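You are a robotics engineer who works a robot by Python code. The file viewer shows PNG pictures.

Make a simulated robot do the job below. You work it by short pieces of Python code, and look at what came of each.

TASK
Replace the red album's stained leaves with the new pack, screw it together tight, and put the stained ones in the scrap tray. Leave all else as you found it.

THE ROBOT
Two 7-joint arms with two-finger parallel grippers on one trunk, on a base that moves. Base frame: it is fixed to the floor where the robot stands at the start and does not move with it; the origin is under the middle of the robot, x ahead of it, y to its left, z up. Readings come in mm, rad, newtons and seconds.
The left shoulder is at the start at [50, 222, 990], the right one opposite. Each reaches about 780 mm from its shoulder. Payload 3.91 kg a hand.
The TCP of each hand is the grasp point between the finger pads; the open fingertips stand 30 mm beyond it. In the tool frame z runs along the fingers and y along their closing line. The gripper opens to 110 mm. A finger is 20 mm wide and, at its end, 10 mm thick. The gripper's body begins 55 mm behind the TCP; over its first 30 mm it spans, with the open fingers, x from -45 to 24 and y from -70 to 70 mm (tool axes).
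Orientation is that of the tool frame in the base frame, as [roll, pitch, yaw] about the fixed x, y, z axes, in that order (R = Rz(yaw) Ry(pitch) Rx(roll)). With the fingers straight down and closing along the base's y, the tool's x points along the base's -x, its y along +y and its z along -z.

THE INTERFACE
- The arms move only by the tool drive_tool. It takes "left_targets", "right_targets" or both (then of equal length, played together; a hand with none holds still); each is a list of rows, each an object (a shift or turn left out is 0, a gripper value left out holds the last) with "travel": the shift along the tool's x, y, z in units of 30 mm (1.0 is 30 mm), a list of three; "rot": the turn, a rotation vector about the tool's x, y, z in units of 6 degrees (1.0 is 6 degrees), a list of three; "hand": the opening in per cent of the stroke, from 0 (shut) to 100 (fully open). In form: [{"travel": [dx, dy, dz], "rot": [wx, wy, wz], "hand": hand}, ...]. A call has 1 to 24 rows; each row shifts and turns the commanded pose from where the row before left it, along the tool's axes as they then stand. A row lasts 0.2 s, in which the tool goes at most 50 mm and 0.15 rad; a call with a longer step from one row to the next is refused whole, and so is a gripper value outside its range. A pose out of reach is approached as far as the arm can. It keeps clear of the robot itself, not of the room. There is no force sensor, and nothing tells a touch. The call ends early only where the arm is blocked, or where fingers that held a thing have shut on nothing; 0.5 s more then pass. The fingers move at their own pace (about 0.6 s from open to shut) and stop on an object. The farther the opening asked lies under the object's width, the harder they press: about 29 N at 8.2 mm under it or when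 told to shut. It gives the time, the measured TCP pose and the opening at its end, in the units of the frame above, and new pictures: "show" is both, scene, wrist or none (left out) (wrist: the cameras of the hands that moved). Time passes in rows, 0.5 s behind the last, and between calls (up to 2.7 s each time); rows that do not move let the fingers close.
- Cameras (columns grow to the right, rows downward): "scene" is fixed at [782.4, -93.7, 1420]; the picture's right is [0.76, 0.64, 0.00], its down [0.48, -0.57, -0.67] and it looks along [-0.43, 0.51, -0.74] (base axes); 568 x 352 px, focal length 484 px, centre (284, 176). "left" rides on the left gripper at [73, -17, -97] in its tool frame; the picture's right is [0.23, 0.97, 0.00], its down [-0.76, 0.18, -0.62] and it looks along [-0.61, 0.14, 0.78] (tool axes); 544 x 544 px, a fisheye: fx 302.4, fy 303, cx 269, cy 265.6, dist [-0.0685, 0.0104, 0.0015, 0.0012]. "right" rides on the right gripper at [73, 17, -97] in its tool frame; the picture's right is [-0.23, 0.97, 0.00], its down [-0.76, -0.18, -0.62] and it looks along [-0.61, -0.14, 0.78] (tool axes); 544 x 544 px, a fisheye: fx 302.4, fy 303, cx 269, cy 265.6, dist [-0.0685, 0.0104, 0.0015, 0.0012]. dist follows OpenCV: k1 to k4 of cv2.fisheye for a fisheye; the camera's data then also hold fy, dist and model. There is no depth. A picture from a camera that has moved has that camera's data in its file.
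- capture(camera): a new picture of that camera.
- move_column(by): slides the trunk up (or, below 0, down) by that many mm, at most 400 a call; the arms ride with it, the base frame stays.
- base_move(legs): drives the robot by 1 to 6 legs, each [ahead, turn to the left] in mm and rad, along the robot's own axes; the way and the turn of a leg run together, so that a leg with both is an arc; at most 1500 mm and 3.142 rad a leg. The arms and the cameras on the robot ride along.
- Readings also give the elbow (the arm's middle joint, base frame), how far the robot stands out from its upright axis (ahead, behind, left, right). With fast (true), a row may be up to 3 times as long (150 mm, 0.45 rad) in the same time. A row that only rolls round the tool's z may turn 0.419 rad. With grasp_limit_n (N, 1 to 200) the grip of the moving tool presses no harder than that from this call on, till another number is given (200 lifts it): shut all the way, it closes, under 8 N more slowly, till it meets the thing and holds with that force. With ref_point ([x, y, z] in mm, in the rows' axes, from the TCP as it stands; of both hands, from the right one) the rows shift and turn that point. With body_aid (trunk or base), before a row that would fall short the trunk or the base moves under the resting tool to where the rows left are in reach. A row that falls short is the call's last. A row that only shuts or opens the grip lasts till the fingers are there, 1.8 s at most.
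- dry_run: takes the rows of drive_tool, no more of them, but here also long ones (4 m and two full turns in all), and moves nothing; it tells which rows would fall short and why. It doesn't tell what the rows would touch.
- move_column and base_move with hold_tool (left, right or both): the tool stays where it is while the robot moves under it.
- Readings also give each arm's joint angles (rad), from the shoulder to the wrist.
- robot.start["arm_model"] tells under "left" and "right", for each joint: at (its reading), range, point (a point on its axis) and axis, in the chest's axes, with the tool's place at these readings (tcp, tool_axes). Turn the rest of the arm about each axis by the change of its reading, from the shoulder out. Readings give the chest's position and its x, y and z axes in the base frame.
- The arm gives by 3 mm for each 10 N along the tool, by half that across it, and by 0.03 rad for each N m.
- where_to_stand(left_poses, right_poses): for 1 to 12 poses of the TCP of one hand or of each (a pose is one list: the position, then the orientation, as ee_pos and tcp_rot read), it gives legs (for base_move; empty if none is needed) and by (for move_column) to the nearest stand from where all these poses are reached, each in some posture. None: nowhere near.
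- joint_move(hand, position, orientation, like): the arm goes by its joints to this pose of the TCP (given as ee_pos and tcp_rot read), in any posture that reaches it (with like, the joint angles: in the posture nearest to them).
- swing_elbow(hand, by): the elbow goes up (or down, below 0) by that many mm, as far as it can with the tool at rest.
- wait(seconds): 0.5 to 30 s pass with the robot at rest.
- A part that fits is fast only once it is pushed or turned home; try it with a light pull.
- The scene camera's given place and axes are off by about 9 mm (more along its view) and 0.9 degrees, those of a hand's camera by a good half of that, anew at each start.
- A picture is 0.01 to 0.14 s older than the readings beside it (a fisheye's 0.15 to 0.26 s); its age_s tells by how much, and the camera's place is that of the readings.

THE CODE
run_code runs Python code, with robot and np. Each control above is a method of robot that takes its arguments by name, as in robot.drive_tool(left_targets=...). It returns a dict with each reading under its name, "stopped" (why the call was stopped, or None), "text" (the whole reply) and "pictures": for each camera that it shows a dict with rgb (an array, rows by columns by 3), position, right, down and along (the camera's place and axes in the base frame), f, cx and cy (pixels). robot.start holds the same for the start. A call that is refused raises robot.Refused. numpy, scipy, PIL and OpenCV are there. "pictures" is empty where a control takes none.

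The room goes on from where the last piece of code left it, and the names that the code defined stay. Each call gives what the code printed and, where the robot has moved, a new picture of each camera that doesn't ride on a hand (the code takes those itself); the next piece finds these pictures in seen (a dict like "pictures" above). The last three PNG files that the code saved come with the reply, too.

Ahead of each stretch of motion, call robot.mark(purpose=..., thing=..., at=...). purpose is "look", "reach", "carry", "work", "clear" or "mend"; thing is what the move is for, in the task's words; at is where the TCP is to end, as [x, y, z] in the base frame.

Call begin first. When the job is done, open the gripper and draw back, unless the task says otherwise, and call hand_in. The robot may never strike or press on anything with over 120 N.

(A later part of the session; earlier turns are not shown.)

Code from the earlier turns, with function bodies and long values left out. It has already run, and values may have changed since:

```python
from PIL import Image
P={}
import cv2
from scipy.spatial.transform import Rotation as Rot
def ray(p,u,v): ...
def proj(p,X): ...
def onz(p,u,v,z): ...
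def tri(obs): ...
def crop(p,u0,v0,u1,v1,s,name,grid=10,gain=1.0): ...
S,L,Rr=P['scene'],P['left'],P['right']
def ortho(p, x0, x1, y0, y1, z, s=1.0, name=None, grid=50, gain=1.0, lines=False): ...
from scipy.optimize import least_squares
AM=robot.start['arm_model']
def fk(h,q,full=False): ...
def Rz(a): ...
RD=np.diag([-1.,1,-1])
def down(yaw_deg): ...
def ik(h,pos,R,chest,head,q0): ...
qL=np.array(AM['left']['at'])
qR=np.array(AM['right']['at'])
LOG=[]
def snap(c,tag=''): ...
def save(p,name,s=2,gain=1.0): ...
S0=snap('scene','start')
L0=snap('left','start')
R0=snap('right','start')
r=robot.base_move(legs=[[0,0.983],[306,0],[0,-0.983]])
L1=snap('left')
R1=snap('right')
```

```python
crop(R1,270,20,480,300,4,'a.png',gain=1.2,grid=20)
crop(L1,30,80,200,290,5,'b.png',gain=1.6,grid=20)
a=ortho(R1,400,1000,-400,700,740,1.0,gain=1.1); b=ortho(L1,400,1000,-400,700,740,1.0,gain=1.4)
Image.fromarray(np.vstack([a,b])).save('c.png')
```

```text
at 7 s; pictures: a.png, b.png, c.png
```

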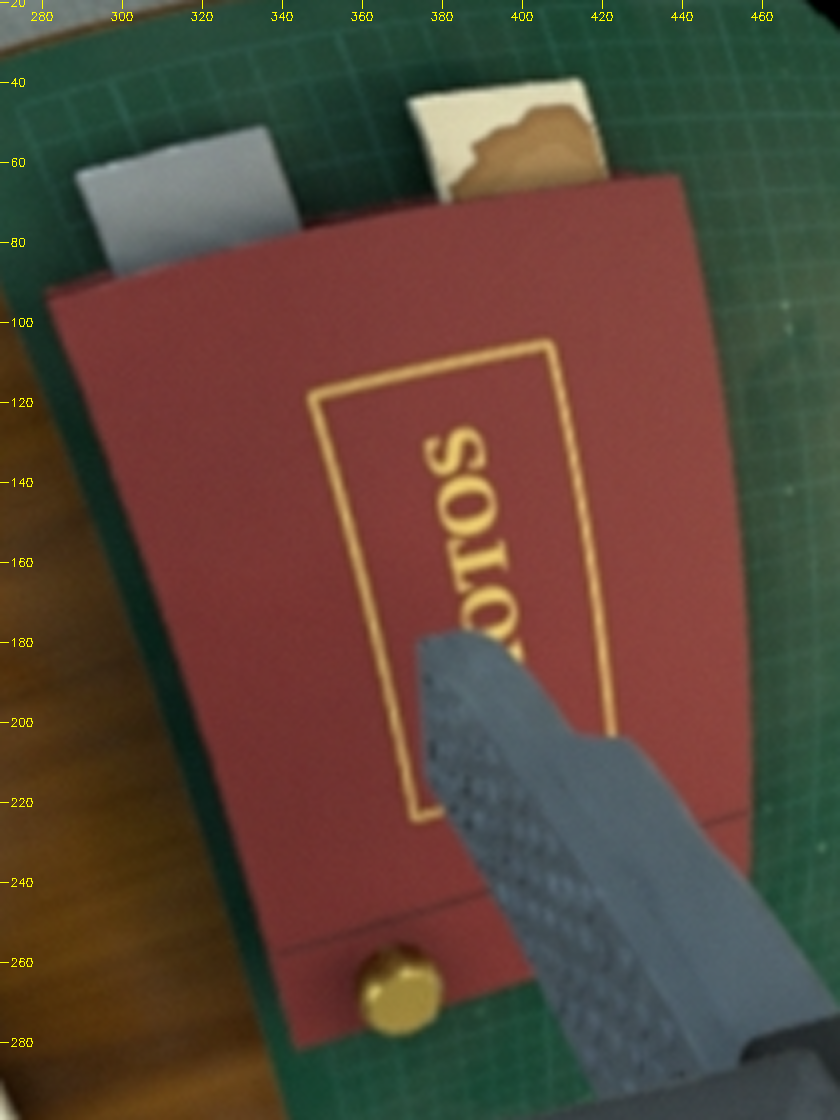

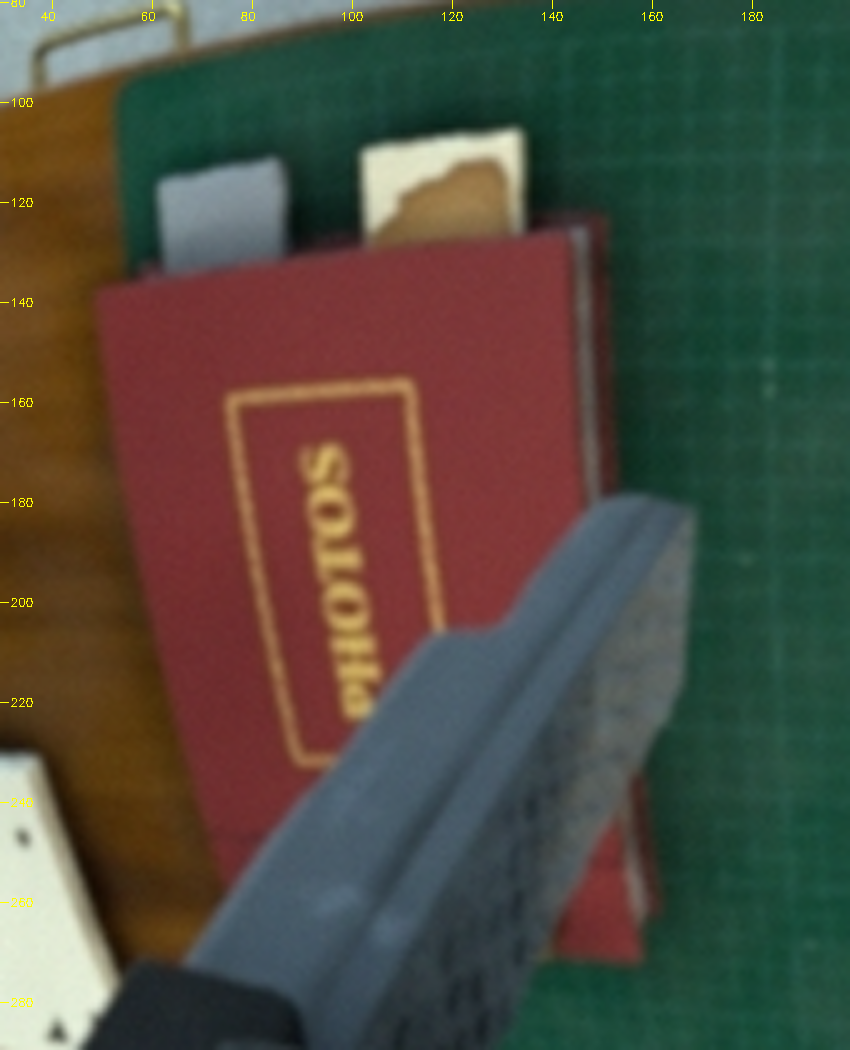

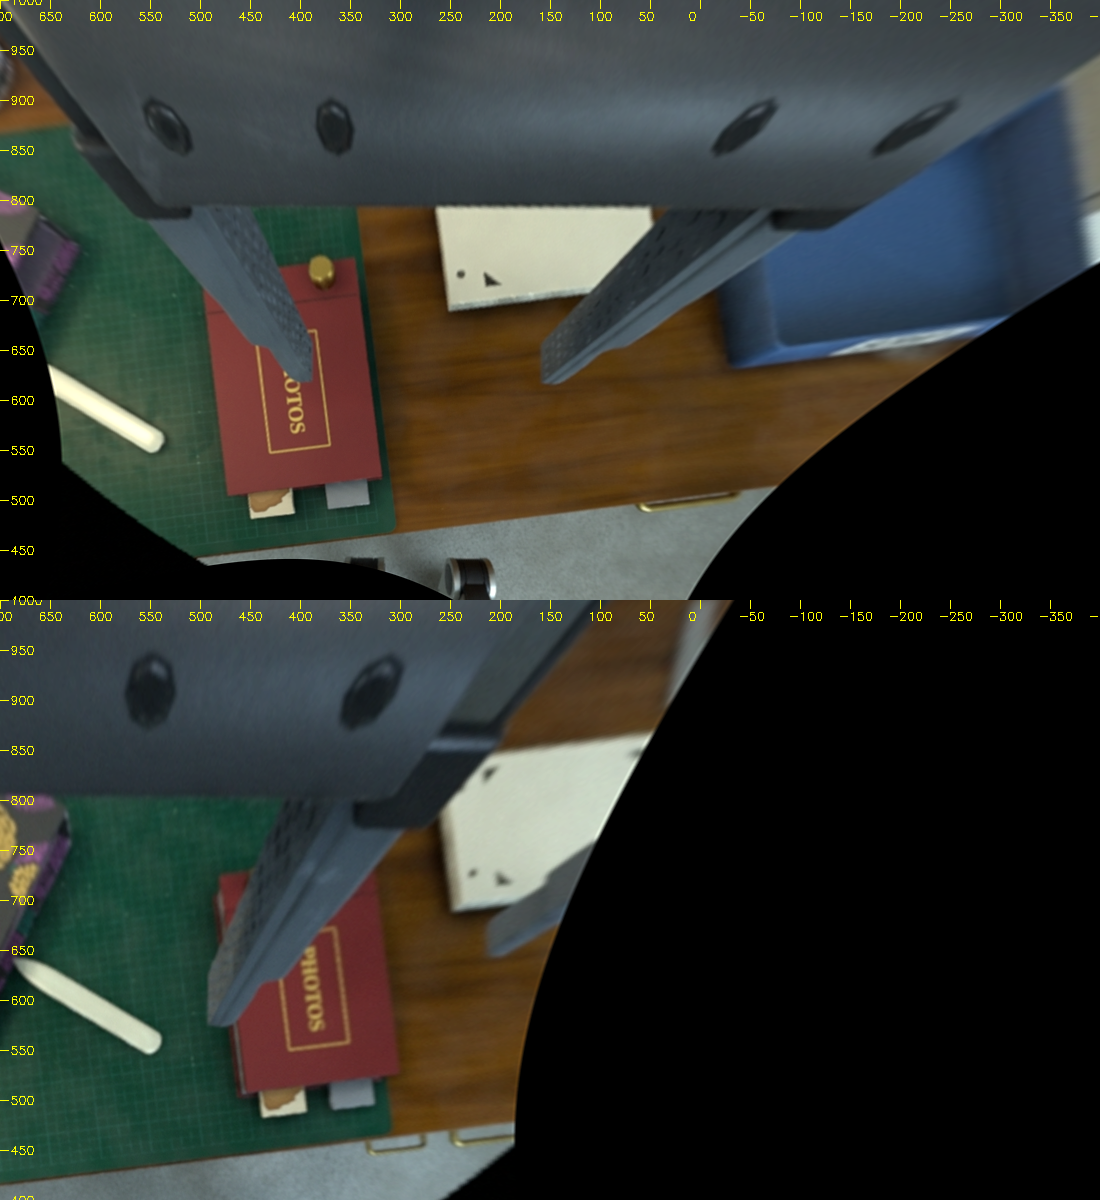

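```python
OBS=[] # (picture, name, u, v, sigma)
def add(p,d,sig=0.6):
    for n,(u,v) in d.items(): OBS.append((p,n,u,v,sig))
add(S0,dict(cnr=(314,232.5),cnl=(352.5,180.3),cfr=(430.5,290.5),cfl=(459.7,228),gnr=(344,223.5),gnl=(358.3,203),gfr=(403.2,251.8),gfl=(415.5,229.2),gtr=(306.3,225),gtl=(317.5,210.5),str=(326.5,196),stl=(337,182.3),s1=(429,267),s2=(446.4,231.8),np0=(376,320.5),nh=(389.4,337.2),sp1=(379,184)))
add(L0,dict(cnr=(215,277),cnl=(319,285),gnr=(245.5,298),gnl=(284.5,301),gtr=(227.5,257),gtl=(258.3,259),str=(280.3,265),stl=(311.3,267)))
add(R0,dict(cnr=(505.5,228.5),gtr=(508.5,202.7),gtl=(529,198.3),gnr=(524,241.5),gfr=(510.7,294),gfl=(532,285)))
add(R1,dict(cnr=(281,93.5),cnl=(439.5,63.3),cfr=(343.3,281.5),gnr=(347.2,118.8),gnl=(406.8,105.7),gfr=(373.2,224.3),gtr=(288.5,62.5),gtl=(335.8,51),str=(372,44),stl=(414.5,39),s1=(370,268.5),np0=(254.5,264.5),nh=(252.5,288),sp1=(465.8,95.5)))
add(L1,dict(cnr=(49,137.3),cnl=(143,125.5),cfl=(157.5,271.8),gnr=(75.7,159.3),gnl=(111.3,156.3),gfr=(89.3,232),gtr=(61,115.5),gtl=(85.7,110.7),str=(102,108.7),stl=(134,105),np0=(36,231),nh=(34,247),sp1=(183.2,152.3)))
def corr(p,c,n=None):
    M=np.array([p['right'],p['down'],p['along']]).T
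    U,_,Vt=np.linalg.svd(M);M=U@Vt
    q=dict(p); pos=p['position']+M@c[:3]; M2=M@Rot.from_rotvec(c[3:6]/1000).as_matrix()
    if n is not None:
        pos=pos+n[:3]; M2=Rot.from_rotvec(n[3:]/1000).as_matrix()@M2
    q['position']=pos; q['right'],q['down'],q['along']=M2.T
    return q
CAL={c:np.zeros(6) for c in('scene','left','right')}
def bundle(extra=None,verbose=True):
    names=sorted({o[1] for o in OBS}); names=[n for n in names if sum(o[1]==n for o in OBS)>1]
    obs=[o for o in OBS if o[1] in names]
    pics=sorted({o[0]['i'] for o in obs if o[0]['cam']!='scene'})
    X0=np.array([tri([(corr(o[0],CAL[o[0]['cam']]),o[2],o[3]) for o in obs if o[1]==n])[0] for n in names])
    cams=['scene','left','right']
    byp={}
    for o in obs: byp.setdefault(o[0]['i'],[]).append(o)
    def unpack(x):
        C={c:x[6*i:6*i+6] for i,c in enumerate(cams)}
        N={pi:x[18+6*i:24+6*i] for i,pi in enumerate(pics)}
        X=dict(zip(names,x[18+6*len(pics):].reshape(-1,3)))
        return C,N,X
    def f(x):
        C,N,X=unpack(x); r=[]
        for pi,os in byp.items():
            p=LOG[pi]; q=corr(p,C[p['cam']],N.get(pi))
            uv=proj(q,[X[o[1]] for o in os])
            r.append(((uv-np.array([[o[2],o[3]] for o in os]))/np.array([[o[4]] for o in os])).ravel())
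        r.append(C['scene']/np.array([7,7,12,12,12,12]))
        for c in('left','right'): r.append(C[c]/np.array([3.5,3.5,5,7,7,7]))
        for pi in pics: r.append(N[pi]/np.array([.8,.8,.8,1.2,1.2,1.2]))
        if extra: r.append(extra(X,C))
        return np.concatenate(r)
    s=least_squares(f,np.r_[np.concatenate([CAL[c] for c in cams]),np.zeros(6*len(pics)),X0.ravel()],loss='soft_l1',f_scale=2)
    C,N,X=unpack(s.x)
    if verbose:
        k=0
        for pi,os in byp.items():
            e=s.fun[k:k+2*len(os)].reshape(-1,2);k+=2*len(os)
            print(pi,LOG[pi]['cam'],'rms',round(float(np.sqrt((e**2).mean())),2),[(o[1],np.round(ee,1).tolist()) for o,ee in zip(os,e) if np.abs(ee).max()>2],N.get(pi))
        print(C)
    return C,N,X
def ex(X,C):
    zs=np.array([X[n][2] for n in('cnr','cnl','cfr','cfl','gnr','gnl','gfr','gfl')]); return (zs-zs.mean())/0.3
C,N,X=bundle(ex)
for n,x in X.items(): print(n,x)
CAL.update(C)
print(np.linalg.norm(X['cnr']-X['cnl']),np.linalg.norm(X['cfr']-X['cfl']),np.linalg.norm(X['cnr']-X['cfr']),np.linalg.norm(X['cnl']-X['cfl']))
print('s2',onz(corr(S0,C['scene']),446.4,231.8,X['s1'][2]))
```

```text
0 scene rms 0.51 [] None
1 left rms 0.45 [] [-0.391 -0.042 -0.054  0.049  0.338 -0.102]
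2 right rms 0.86 [] [ 0.044  0.068  0.115 -0.017 -0.024 -0.161]
5 right rms 0.45 [] [-0.095  0.016 -0.063 -0.002 -0.122  0.28 ]
4 left rms 0.57 [] [ 0.413 -0.08   0.025 -0.108 -0.349  0.21 ]
{'scene': array([ 3.793,  0.696,  5.188, 15.602, 15.015,  0.248]), 'left': array([-2.451, -0.452,  0.702,  0.084,  0.71 , -4.284]), 'right': array([ 1.358, -0.414, -3.441, -5.315,  2.965, -2.858])}
cfl [702.281 485.494 765.182]
cfr [720.531 345.509 765.204]
cnl [502.054 459.97  765.206]
cnr [519.743 319.566 765.2  ]
gfl [646.94  434.33  765.305]
gfr [653.78  380.806 765.28 ]
gnl [541.597 421.38  765.277]
gnr [548.62  366.974 765.316]
gtl [489.729 371.948 750.273]
gtr [494.584 331.616 750.395]
nh [711.34  245.851 759.   ]
np0 [682.128 256.301 755.484]
s1 [700.346 373.827 774.764]
sp1 [535.719 504.393 740.902]
stl [480.272 442.702 757.251]
str [485.557 401.411 758.811]
141.5133208278179 141.16943892530688 202.45747400934346 201.84782789469
s2 [690.339 454.77  774.764]
at 7 s; pictures: none, as the robot has not moved
```

```python
def avg(c,n=6,tag=''):
    p=snap(c,tag); acc=p['rgb'].astype(np.float32)
    for i in range(n-1): acc+=robot.capture(camera=c)['pictures'][c]['rgb']
    p['rgb']=np.round(acc/n).astype(np.uint8); return p
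R1a=avg('right');S1a=avg('scene');L1a=avg('left')
print(np.abs(R1a['rgb'].astype(int)-R1['rgb']).mean(), R1a['position']-R1['position'])
crop(R1a,130,240,300,345,6,'a.png',gain=1.1)
crop(R1a,0,255,100,385,7,'b.png',gain=1.4)
crop(S1a,385,215,470,305,11,'c.png',gain=1.6)
```

```text
0.8391487799163783 [0. 0. 0.]
at 7 s; pictures: a.png, b.png, c.png
```

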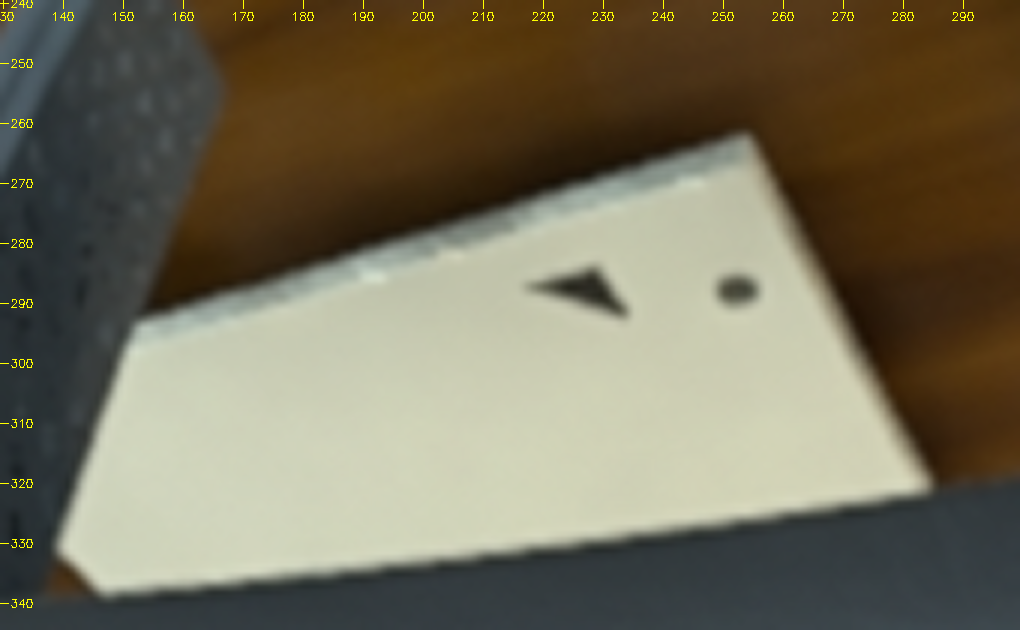

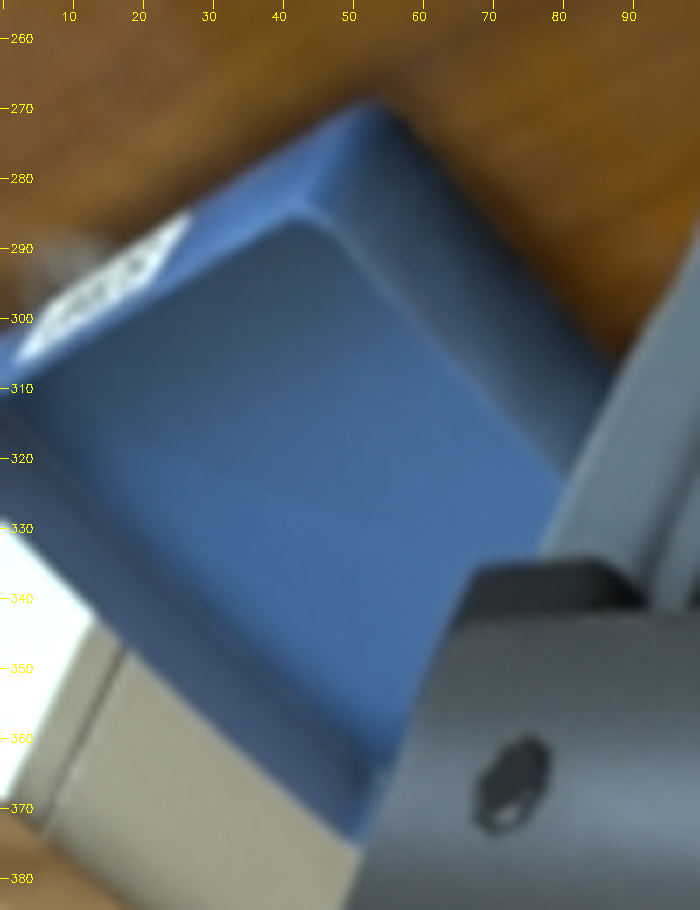

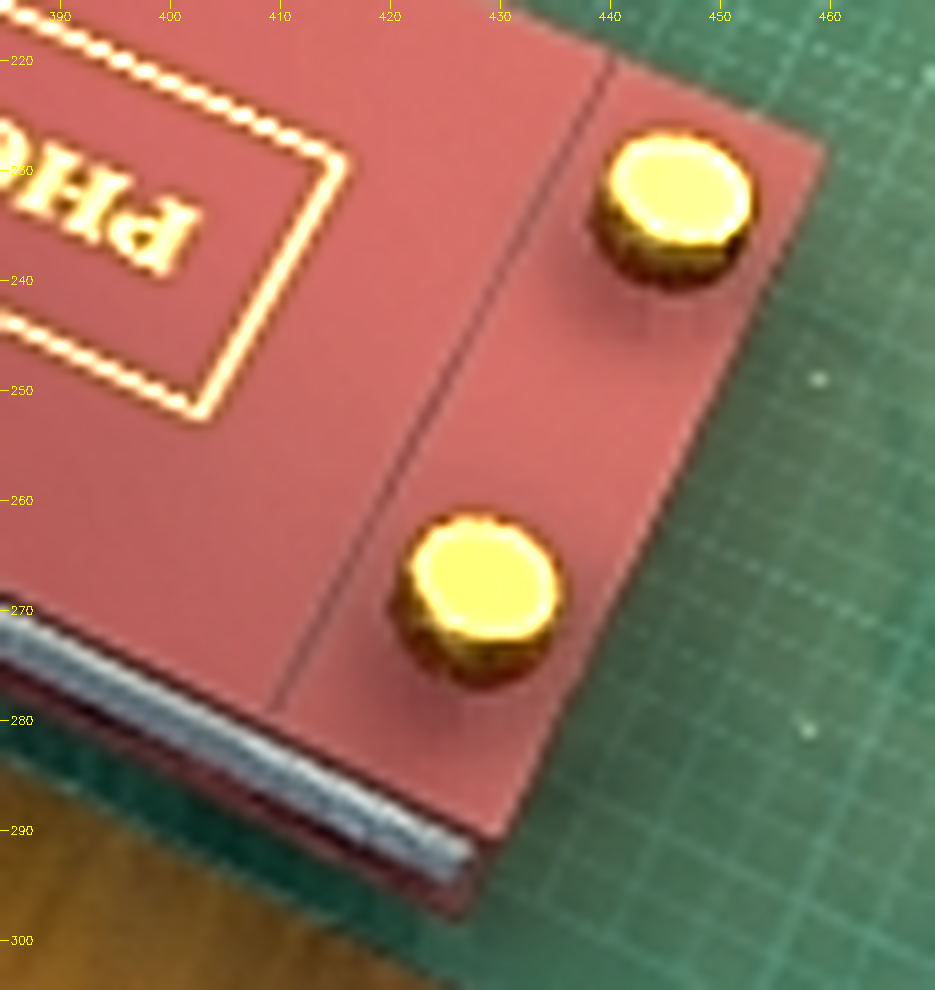

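```python
from scipy.spatial.transform import Slerp
def rd(r,h): return np.array(r[h+'_ee_pos'],float),Rot.from_euler('xyz',r[h+'_tcp_rot']).as_matrix()
ST=r
CMD={h:list(rd(ST,h)) for h in('left','right')}
GW={'left':110.,'right':110.}
def yawof(R): return np.degrees(np.arctan2(-R[1,0],-R[0,0]))
def ease(n):
    if n<=2: return np.arange(1,n+1)/n
    v=np.minimum(np.minimum(np.arange(1,n+1),np.arange(n,0,-1))/2.5,1); return np.cumsum(v)/v.sum()
def seg(p0,R0,p1,R1=None,dyaw=None,n=None,g0=None,g1=None,via=None,v=35,w=0.14):
    p0=np.array(p0,float);p1=np.array(p1,float)
    rv=np.array([0,0,np.radians(dyaw)]) if dyaw is not None else Rot.from_matrix((R0 if R1 is None else R1)@R0.T).as_rotvec()
    rest=np.zeros(3)
    if dyaw is not None and R1 is not None: rest=Rot.from_matrix(R1@(Rot.from_rotvec(rv).as_matrix()@R0).T).as_rotvec()
    cp=[p0]+[np.array(a,float) for a in (via or [])]+[p1]
    def bez(t):
        c=list(cp)
        while len(c)>1: c=[a*(1-t)+b*t for a,b in zip(c,c[1:])]
        return c[0]
    if n is None:
        n=1
        while True:
            ts=np.r_[0,ease(n)]; ps=np.array([bez(t) for t in ts])
            if np.linalg.norm(np.diff(ps,axis=0),axis=1).max()<=v and np.diff(ts).max()*(np.linalg.norm(rv)+np.linalg.norm(rest))<=w: break
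            n+=1
    return [(bez(t),Rot.from_rotvec(rest*t).as_matrix()@Rot.from_rotvec(rv*t).as_matrix()@R0,g1) for t in ease(n)]
def to(h,p1,R1=None,**k): return seg(CMD[h][0],CMD[h][1],p1,R1,**k)
def rows(h,poses):
    p,R=CMD[h]; out=[]
    for p1,R1,g in poses:
        d=R.T@(p1-p)/30; w=np.degrees(Rot.from_matrix(R.T@R1).as_rotvec())/6
        row={'travel':[round(float(a),6) for a in d],'rot':[round(float(a),6) for a in w]}
        if g is not None: row['hand']=float(np.clip(g/1.1,0,100))
        out.append(row); p,R=p1,R1
    return out
def report(r,hs):
    for h in hs:
        p,R=rd(r,h)
        print(h,'pos',p,'err',np.round(p-CMD[h][0],1),'rot err(mrad)',np.round(1000*Rot.from_matrix(R@CMD[h][1].T).as_rotvec()),'yaw %.1f'%yawof(R),'grip',r[h+'_grip_width'],'q',r[h+'_joint angles'])
    print('t',r['clock'],'stopped',r['stopped'],'chest',r['chest position'])
def go(left=None,right=None,quiet=False,**kw):
    global ST
    P={h:list(x) for h,x in(('left',left),('right',right)) if x}
    n=max(len(x) for x in P.values())
    for h in P: P[h]+= [(P[h][-1][0],P[h][-1][1],None)]*(n-len(P[h]))
    for i in range(0,n,24):
        a={h+'_targets':rows(h,P[h][i:i+24]) for h in P}
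        r=robot.drive_tool(**a,**kw); ST=r
        for h in P: CMD[h]=list(P[h][i:i+24][-1][:2])
        extra=[l for l in r['text'].split('\n') if l.split(':')[0] not in r]
        if extra: print('TEXT:',extra)
        if r['stopped']:
            report(r,P); print(r['text']); raise RuntimeError('stopped')
    if not quiet: report(r,P)
    return r
def dry(left=None,right=None):
    P={h:list(x) for h,x in(('left',left),('right',right)) if x}
    n=max(len(x) for x in P.values())
    for h in P: P[h]+= [(P[h][-1][0],P[h][-1][1],None)]*(n-len(P[h]))
    r=robot.dry_run(**{h+'_targets':rows(h,P[h]) for h in P}); print(r['text']); return r
_snap=snap
def snap(c,tag=''):
    p=_snap(c,tag)
    if c!='scene':
        p['cmd']=[CMD[c][0].copy(),CMD[c][1].copy()]; p['meas']=rd(ST,c); p['q']=np.array(ST[c+'_joint angles']); p['gw']=ST[c+'_grip_width']
        p['chest']=(np.array(ST['chest position']),np.array(ST['chest axes']))
    return p
AY=7.3
l=to('left',[650,495,900],down(-100),dyaw=-99.7,g1=60)
rr=to('right',[508,350,845],down(AY),n=len(l),g1=62)
print(len(l)); dry(l,rr)
robot.mark(purpose='reach',thing="red album's left screw; other hand to steady the album",at=[690,455,796])
go(l,rr)
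L2=avg('left',3);R2=avg('right',3);S2=avg('scene',3)
save(L2,'left.png',gain=1.3);save(R2,'right.png',gain=1.1)
```

```text
15
every row is in reach
left pos [652.5 496.4 900.7] err [2.5 1.4 0.7] rot err(mrad) [0. 3. 4.] yaw -99.8 grip 59.4 q [1.801, 0.822, -1.574, 1.559, 1.73, -1.74, -0.988]
right pos [508.6 351.1 843.8] err [ 0.6  1.1 -1.2] rot err(mrad) [-2.  1. -3.] yaw 7.1 grip 62.3 q [1.609, -0.059, -1.463, 1.597, -1.529, 1.676, -1.611]
t 10.5 stopped None chest [167.5, 249.6, 990.7]
at 11 s; pictures: scene, left.png, right.png
```

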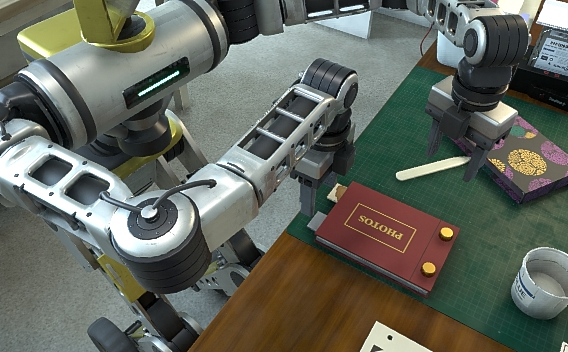

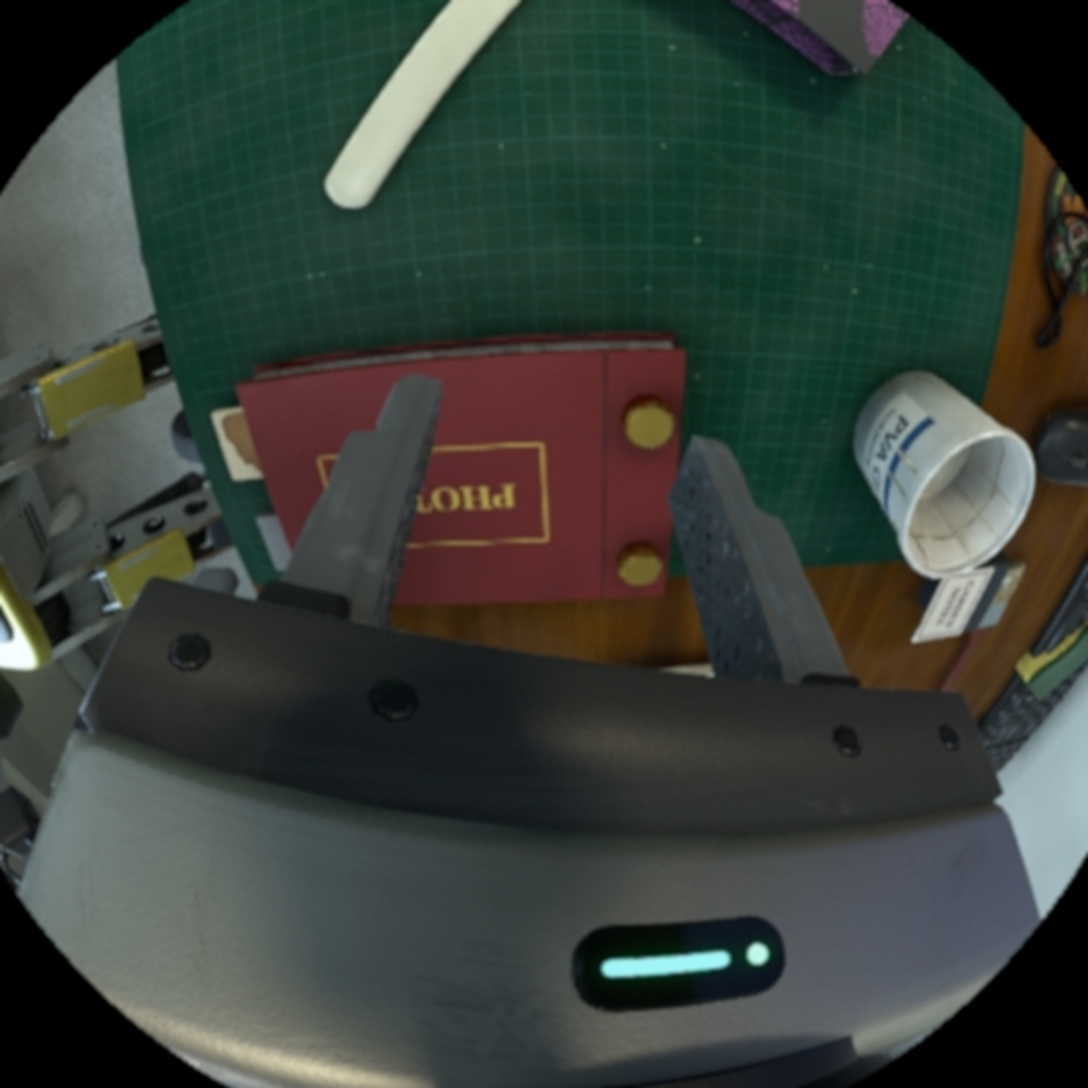

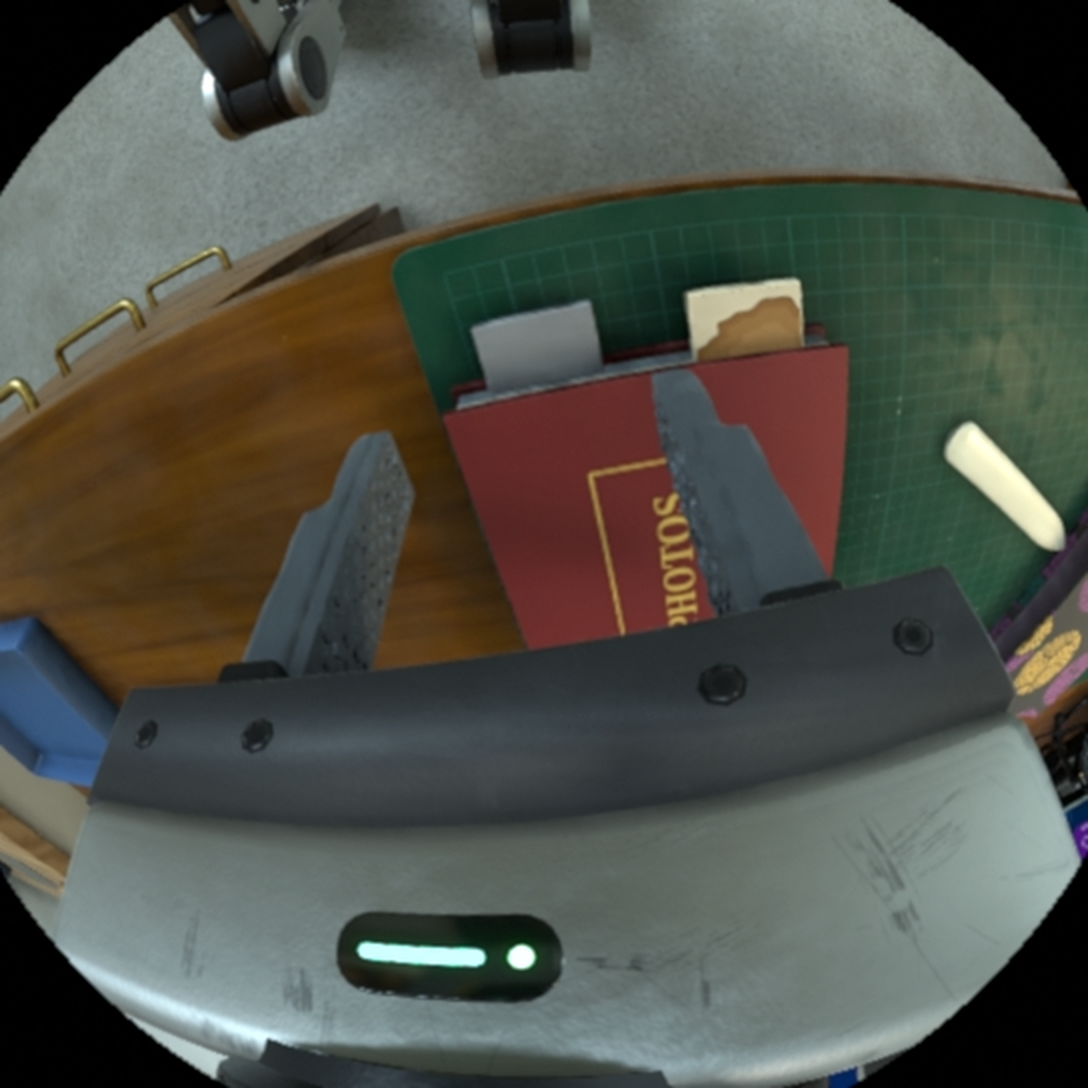

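```python
crop(L2,240,60,440,320,5,'a.png',gain=1.7,grid=10)
crop(L2,95,120,250,305,6,'b.png',gain=1.7,grid=10)
crop(R2,190,115,470,260,5,'c.png',gain=1.4,grid=10)
```

```text
at 11 s; pictures: a.png, b.png, c.png
```

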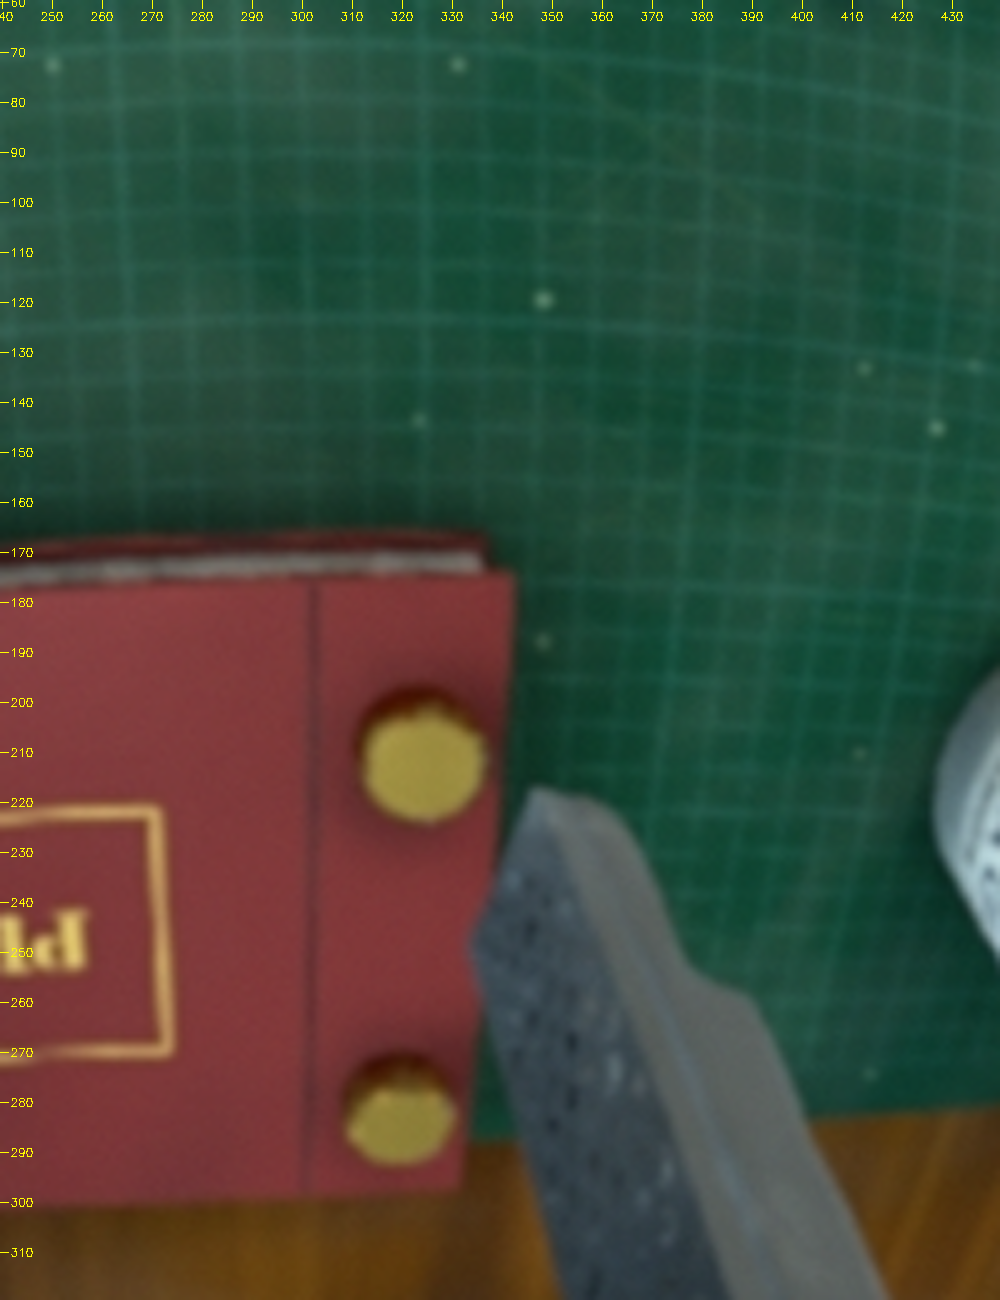

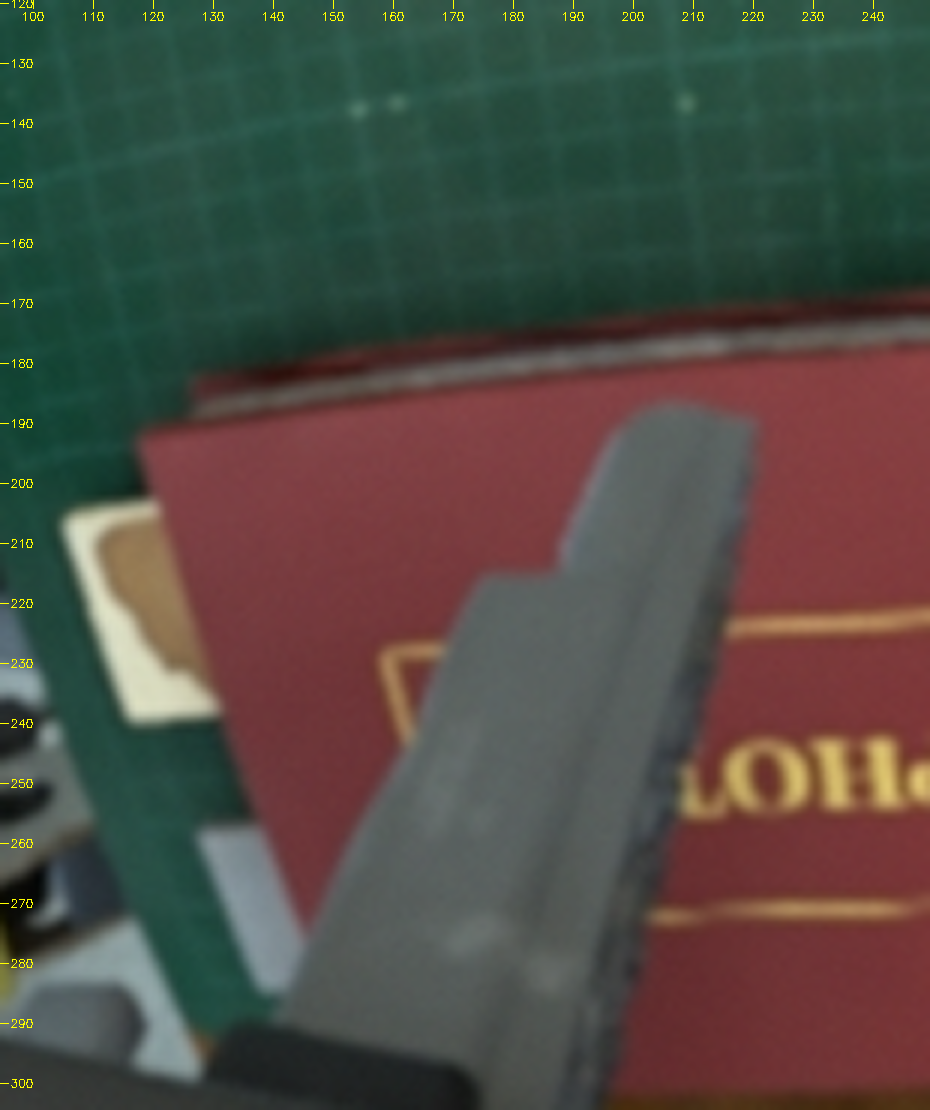

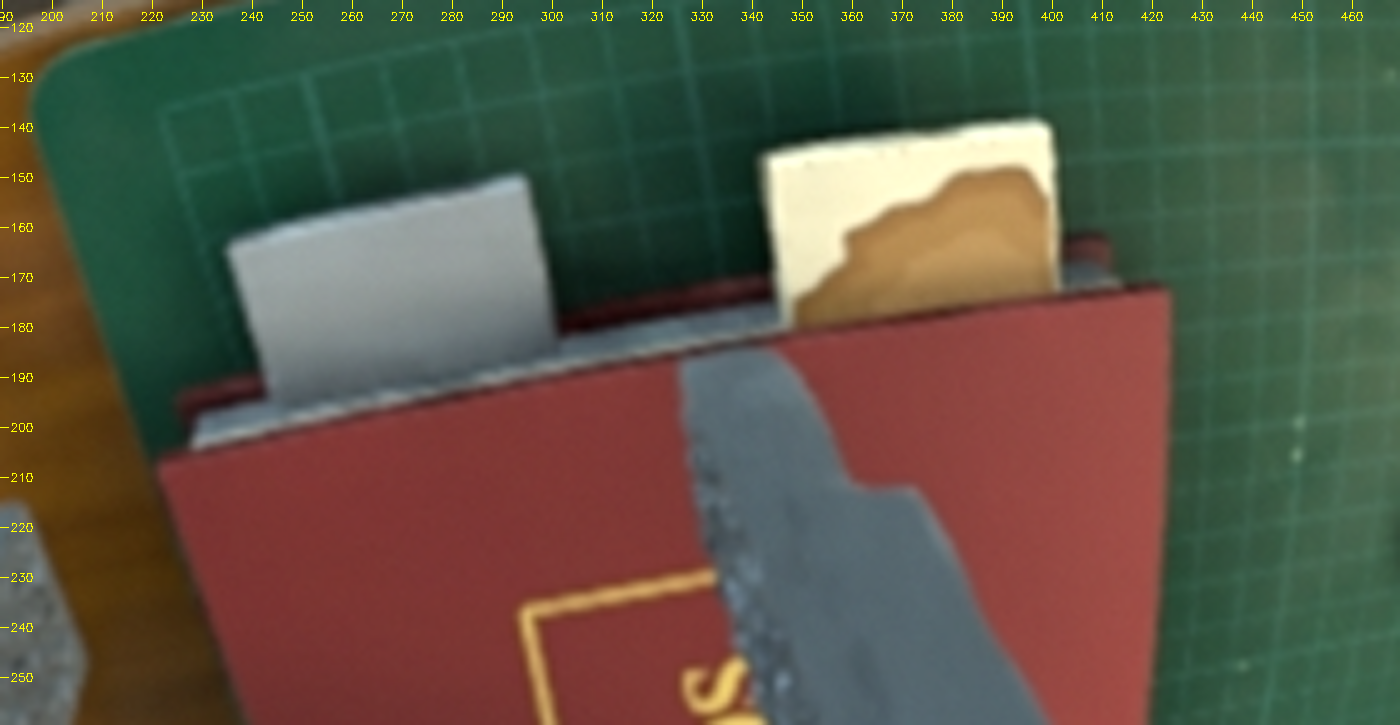

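```python
add(L2,dict(cnl=(117.3,192.7),cfl=(342.8,174.7),cfr=(331.7,297.3),gnl=(158.8,228.3),gfl=(270.7,221.8),gfr=(273.2,269.7),stl=(104.7,205.8),str=(116,240.3),gtl=(127.5,258),gtr=(137.3,284.7),s2=(324.3,212.5),s1=(319.6,283.8)))
add(R2,dict(cnr=(220.8,208),cnl=(423.6,172.7),gnr=(294.5,237),gtr=(235,164),gtl=(294.8,150),str=(342.3,146.5),stl=(399.5,139.5)))
add(S0,dict(s2=(446.3,231.7),s1=(428.7,266.8)),0.4)
OBS[:]=[o for o in OBS if o[1] not in('sp1','np0')]
def speck(p,u,v,rad=3,thr=4):
    if not(8<u<p['rgb'].shape[1]-9 and 8<v<p['rgb'].shape[0]-9): return None
    if 'dog' not in p:
        g=p['rgb'][...,0].astype(np.float32)*0.6+p['rgb'][...,1]*0.4
        p['dog']=cv2.GaussianBlur(g,(0,0),0.7)-cv2.GaussianBlur(g,(0,0),2.5)
    D=p['dog']; ui,vi=int(round(u)),int(round(v))
    w=p['rgb'][vi-6:vi+7,ui-6:ui+7].astype(int)
    if ((w[...,1]-w[...,0])>6).mean()<0.97: return None
    W=D[vi-rad:vi+rad+1,ui-rad:ui+rad+1]; j,i=np.unravel_index(W.argmax(),W.shape)
    if W.max()<thr or i in(0,2*rad) or j in(0,2*rad): return None
    ui+=i-rad;vi+=j-rad
    w=np.maximum(D[vi-2:vi+3,ui-2:ui+3]-0.35*D[vi,ui],0); yy,xx=np.mgrid[-2:3,-2:3]
    return ui+(w*xx).sum()/w.sum(),vi+(w*yy).sum()/w.sum()
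def cp(p): return corr(p,CAL[p['cam']],N.get(p['i']))
SP={}
for k,(u,v) in enumerate([(154.3,137.7),(160.7,136.7),(208.8,136.7),(250,72.5),(331.3,72.3),(348.2,119.4),(427,145),(412.5,133.2),(348.3,187.8),(323.5,143.6)]):
    SP['m%d'%k]=onz(cp(L2),u,v,741)
def addspecks(p,rad=4):
    OBS[:]=[o for o in OBS if not(o[0]['i']==p['i'] and o[1] in SP)]
    got={}
    for n,x in SP.items():
        u,v=proj(cp(p),x)[0]; s=speck(p,u,v,rad)
        if s: got[n]=s; 
    add(p,got,0.3); return {n:np.round(np.array(s)-proj(cp(p),SP[n])[0],1).tolist() for n,s in got.items()}
C,N,X=bundle(ex,False);CAL.update(C)
for k,(u,v) in enumerate([(154.3,137.7),(160.7,136.7),(208.8,136.7),(250,72.5),(331.3,72.3),(348.2,119.4),(427,145),(412.5,133.2),(348.3,187.8),(323.5,143.6)]):
    SP['m%d'%k]=onz(cp(L2),u,v,X['cnr'][2]-24)
for p in(S0,L1,R1,L2,R2): print(p['i'],addspecks(p,3))
def ex(X,C):
    zs=np.array([X[n][2] for n in('cnr','cnl','cfr','cfl','gnr','gnl','gfr','gfl')]); zm=np.array([X[n][2] for n in X if n in SP])
    return np.r_[(zs-zs.mean())/0.2,(zm-zm.mean())/0.1,(X['s1'][2]-X['s2'][2])/0.3]
C,N,X=bundle(ex);CAL.update(C)
for n,x in X.items(): print(n,x)
print(np.linalg.norm(X['cnr']-X['cnl']),np.linalg.norm(X['cfr']-X['cfl']),np.linalg.norm(X['cnr']-X['cfr']),np.linalg.norm(X['cnl']-X['cfl']),np.linalg.norm(X['s1']-X['s2']))
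for p in(L2,R2):
    for k in('meas','cmd'):
        pp,R=p[k]; print(k,R.T@(p['position']-pp),R.T@p['right'],R.T@p['down'],R.T@p['along'])
    pf,Rf=fk(p['cam'],p['q']); print('fk',p['chest'][0]+p['chest'][1].T@pf)
```

```text
0 {'m0': [-0.8, 0.3], 'm1': [-0.8, 0.3], 'm3': [-0.5, 0.1], 'm4': [-0.3, -0.1], 'm5': [-0.2, 0.1], 'm6': [0.6, -0.0], 'm7': [0.4, -0.1]}
4 {'m0': [-0.2, -1.2], 'm1': [0.2, -1.0], 'm2': [0.2, -1.1], 'm3': [1.3, -1.3], 'm4': [1.6, -1.1], 'm6': [1.6, -0.2]}
5 {'m0': [-0.5, -1.4], 'm1': [-0.4, -1.3], 'm2': [-0.2, -1.4], 'm3': [0.4, -1.9], 'm4': [0.8, -1.7], 'm5': [0.6, -1.3]}
9 {'m0': [-0.1, 0.1], 'm1': [0.1, -0.0], 'm2': [0.0, 0.1], 'm3': [0.1, -0.0], 'm4': [-0.2, 0.1], 'm5': [-0.0, 0.1], 'm6': [-0.2, 0.1], 'm7': [-0.1, -0.0], 'm9': [0.1, 0.1]}
10 {'m0': [-0.1, -2.2], 'm1': [0.1, -2.2], 'm2': [0.2, -1.9], 'm3': [1.3, -2.1]}
0 scene rms 0.41 [] None
1 left rms 0.55 [] [-0.247 -0.213 -0.213 -0.02   0.393 -0.357]
2 right rms 1.0 [] [-0.112  0.397  0.162  0.128  0.166  0.163]
5 right rms 0.51 [('cnr', [0.3, 2.0])] [ 0.35  -0.293  0.559 -0.079 -0.65   0.352]
4 left rms 0.61 [] [ 0.376  0.124 -0.234  0.27  -0.514 -2.307]
9 left rms 0.42 [] [-0.14   0.076  0.459  0.054  0.216  6.447]
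10 right rms 0.39 [] [-0.278 -0.093 -0.699 -0.124  0.189 -0.536]
{'scene': array([ 4.099,  4.488,  3.075, 18.311, 15.966,  1.973]), 'left': array([-6.468,  0.209,  0.39 , -3.906,  5.456, -6.768]), 'right': array([  0.554,  -0.309,  -3.034, -11.64 ,   0.069,   0.589])}
cfl [705.514 483.739 766.037]
cfr [723.363 343.185 766.069]
cnl [504.734 458.121 766.028]
cnr [522.226 317.736 766.073]
gfl [649.499 432.437 766.11 ]
gfr [656.281 378.498 766.152]
gnl [544.067 419.7   766.09 ]
gnr [551.058 365.052 766.122]
gtl [492.154 370.102 751.147]
gtr [497.074 329.891 751.721]
m0 [538.64  502.619 741.227]
m1 [545.189 503.429 741.205]
m2 [590.187 502.029 741.197]
m3 [622.897 562.36  741.195]
m4 [689.124 569.746 741.197]
m5 [709.241 528.672 741.197]
m6 [792.586 521.196 741.202]
m7 [773.76  529.008 741.205]
nh [713.909 243.388 760.019]
s1 [702.892 371.667 776.52 ]
s2 [693.123 451.698 776.538]
stl [483.041 440.703 758.509]
str [488.188 399.812 759.903]
141.47116213583269 141.68279143239957 202.741173883339 202.40728262194608 80.62466348139087
meas [ 70.469 -19.408 -96.95 ] [0.225 0.974 0.001] [-0.762  0.177 -0.623] [-0.607  0.139  0.782]
cmd [ 72.21 -17.2  -97.7 ] [0.229 0.973 0.004] [-0.761  0.181 -0.623] [-0.607  0.14   0.782]
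fk [650.491 494.914 901.039]
meas [ 73.274  16.67  -97.053] [-0.227  0.974 -0.002] [-0.76  -0.178 -0.624] [-0.609 -0.14   0.781]
cmd [ 72.394  18.045 -95.9  ] [-0.23   0.973 -0.   ] [-0.761 -0.18  -0.624] [-0.607 -0.143  0.781]
fk [507.884 349.78  844.953]
at 11 s; pictures: none, as the robot has not moved
```

```python
l=to('left',[692.5,452,825],down(-200),dyaw=-100,g1=44,via=[[692,452,880]])
rr=to('right',[504,351.3,805],down(AY),n=len(l),g1=56)
go(l,rr)
L3=avg('left',3);R3=avg('right',3);S3=avg('scene',3)
save(L3,'left.png',gain=1.5);save(R3,'right.png',gain=1.2)
```

```text
left pos [693.1 453.1 825.9] err [0.6 1.1 0.9] rot err(mrad) [-0.  1.  4.] yaw 160.2 grip 43.3 q [1.614, 0.649, -1.557, 1.396, 1.597, -1.616, -2.735]
right pos [504.1 351.8 804. ] err [ 0.1  0.5 -1. ] rot err(mrad) [-2.  1. -3.] yaw 7.1 grip 56.2 q [1.543, -0.058, -1.534, 1.62, -1.597, 1.611, -1.595]
t 13.9 stopped None chest [167.5, 249.6, 991.3]
at 14 s; pictures: scene, left.png, right.png
```

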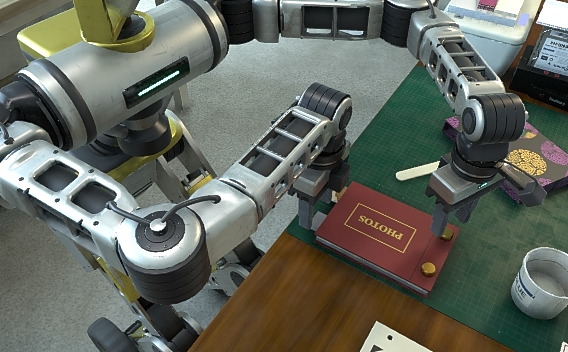

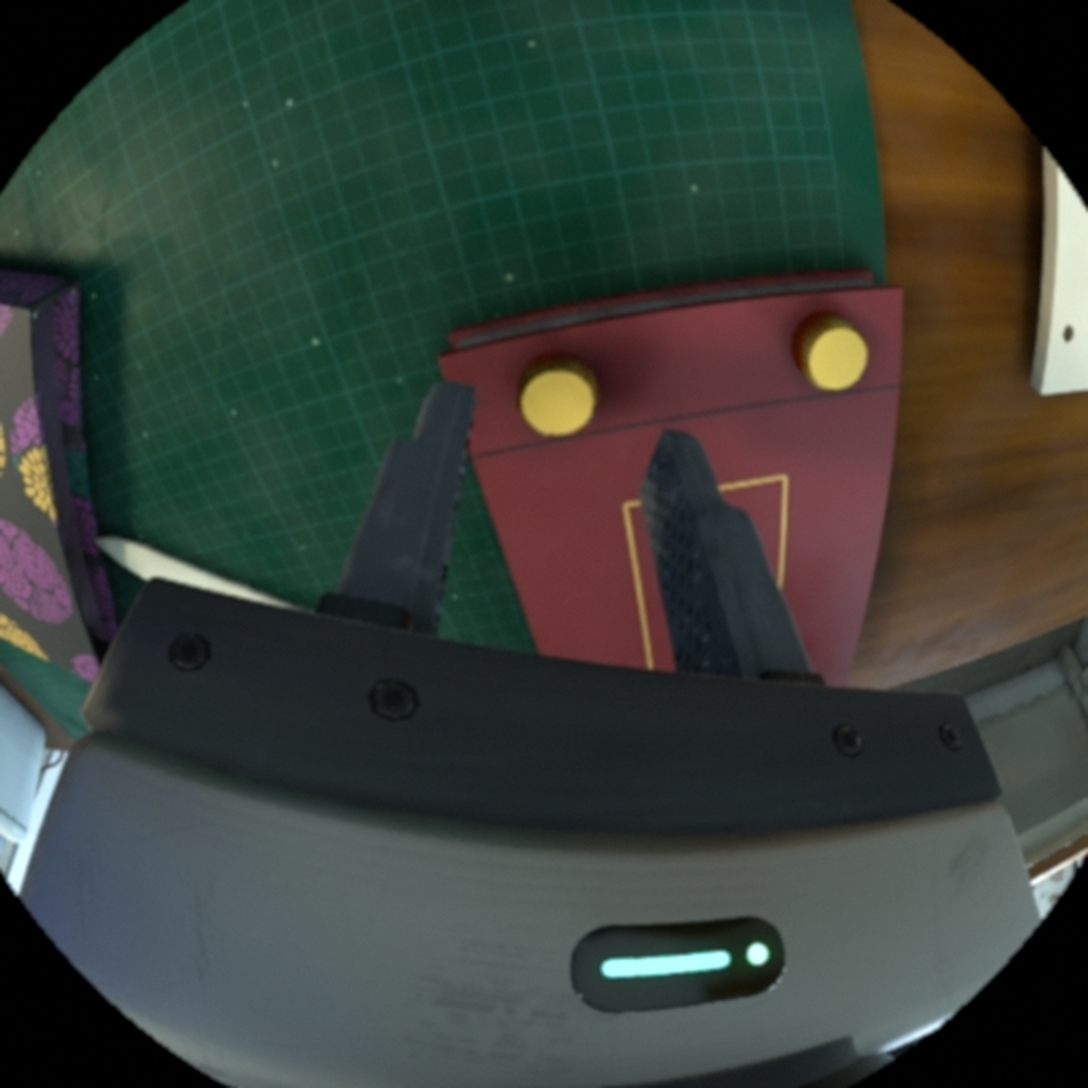

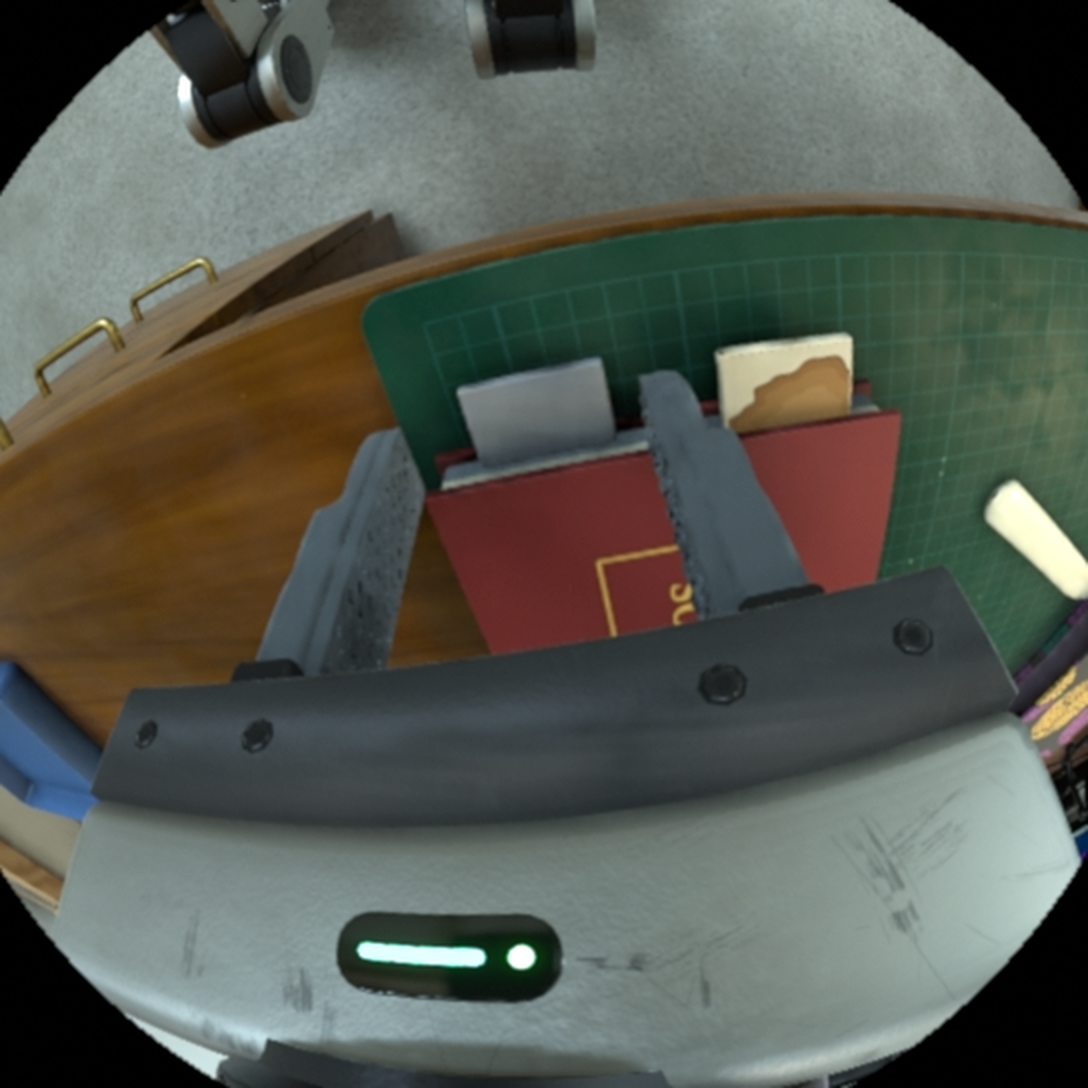

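```python
crop(L3,200,120,465,270,5,'a.png',gain=2.0,grid=10)
crop(R3,170,150,465,300,5,'b.png',gain=1.4,grid=10)
def g4(lst,name,s=5,w=70,gain=2.0):
    ims=[]
    for p,u,v in lst:
        crop(p,u-w//2,v-w//2,u+w//2,v+w//2,s,'t.png',gain=gain); ims.append(np.array(Image.open('t.png')))
    while len(ims)%4: ims.append(ims[-1]*0)
    import os; os.remove('t.png')
    Image.fromarray(np.vstack([np.hstack(ims[i:i+4]) for i in range(0,len(ims),4)])).save(name)
g4([(L1a,160,200),(L1a,390,245),(R1a,155,245),(R1a,385,195),(L2,210,205),(L2,350,235),(R2,195,235),(R2,335,205),(L3,230,210),(L3,335,235),(R3,200,235),(R3,330,205)],'c.png')
```

```text
at 14 s; pictures: a.png, b.png, c.png
```

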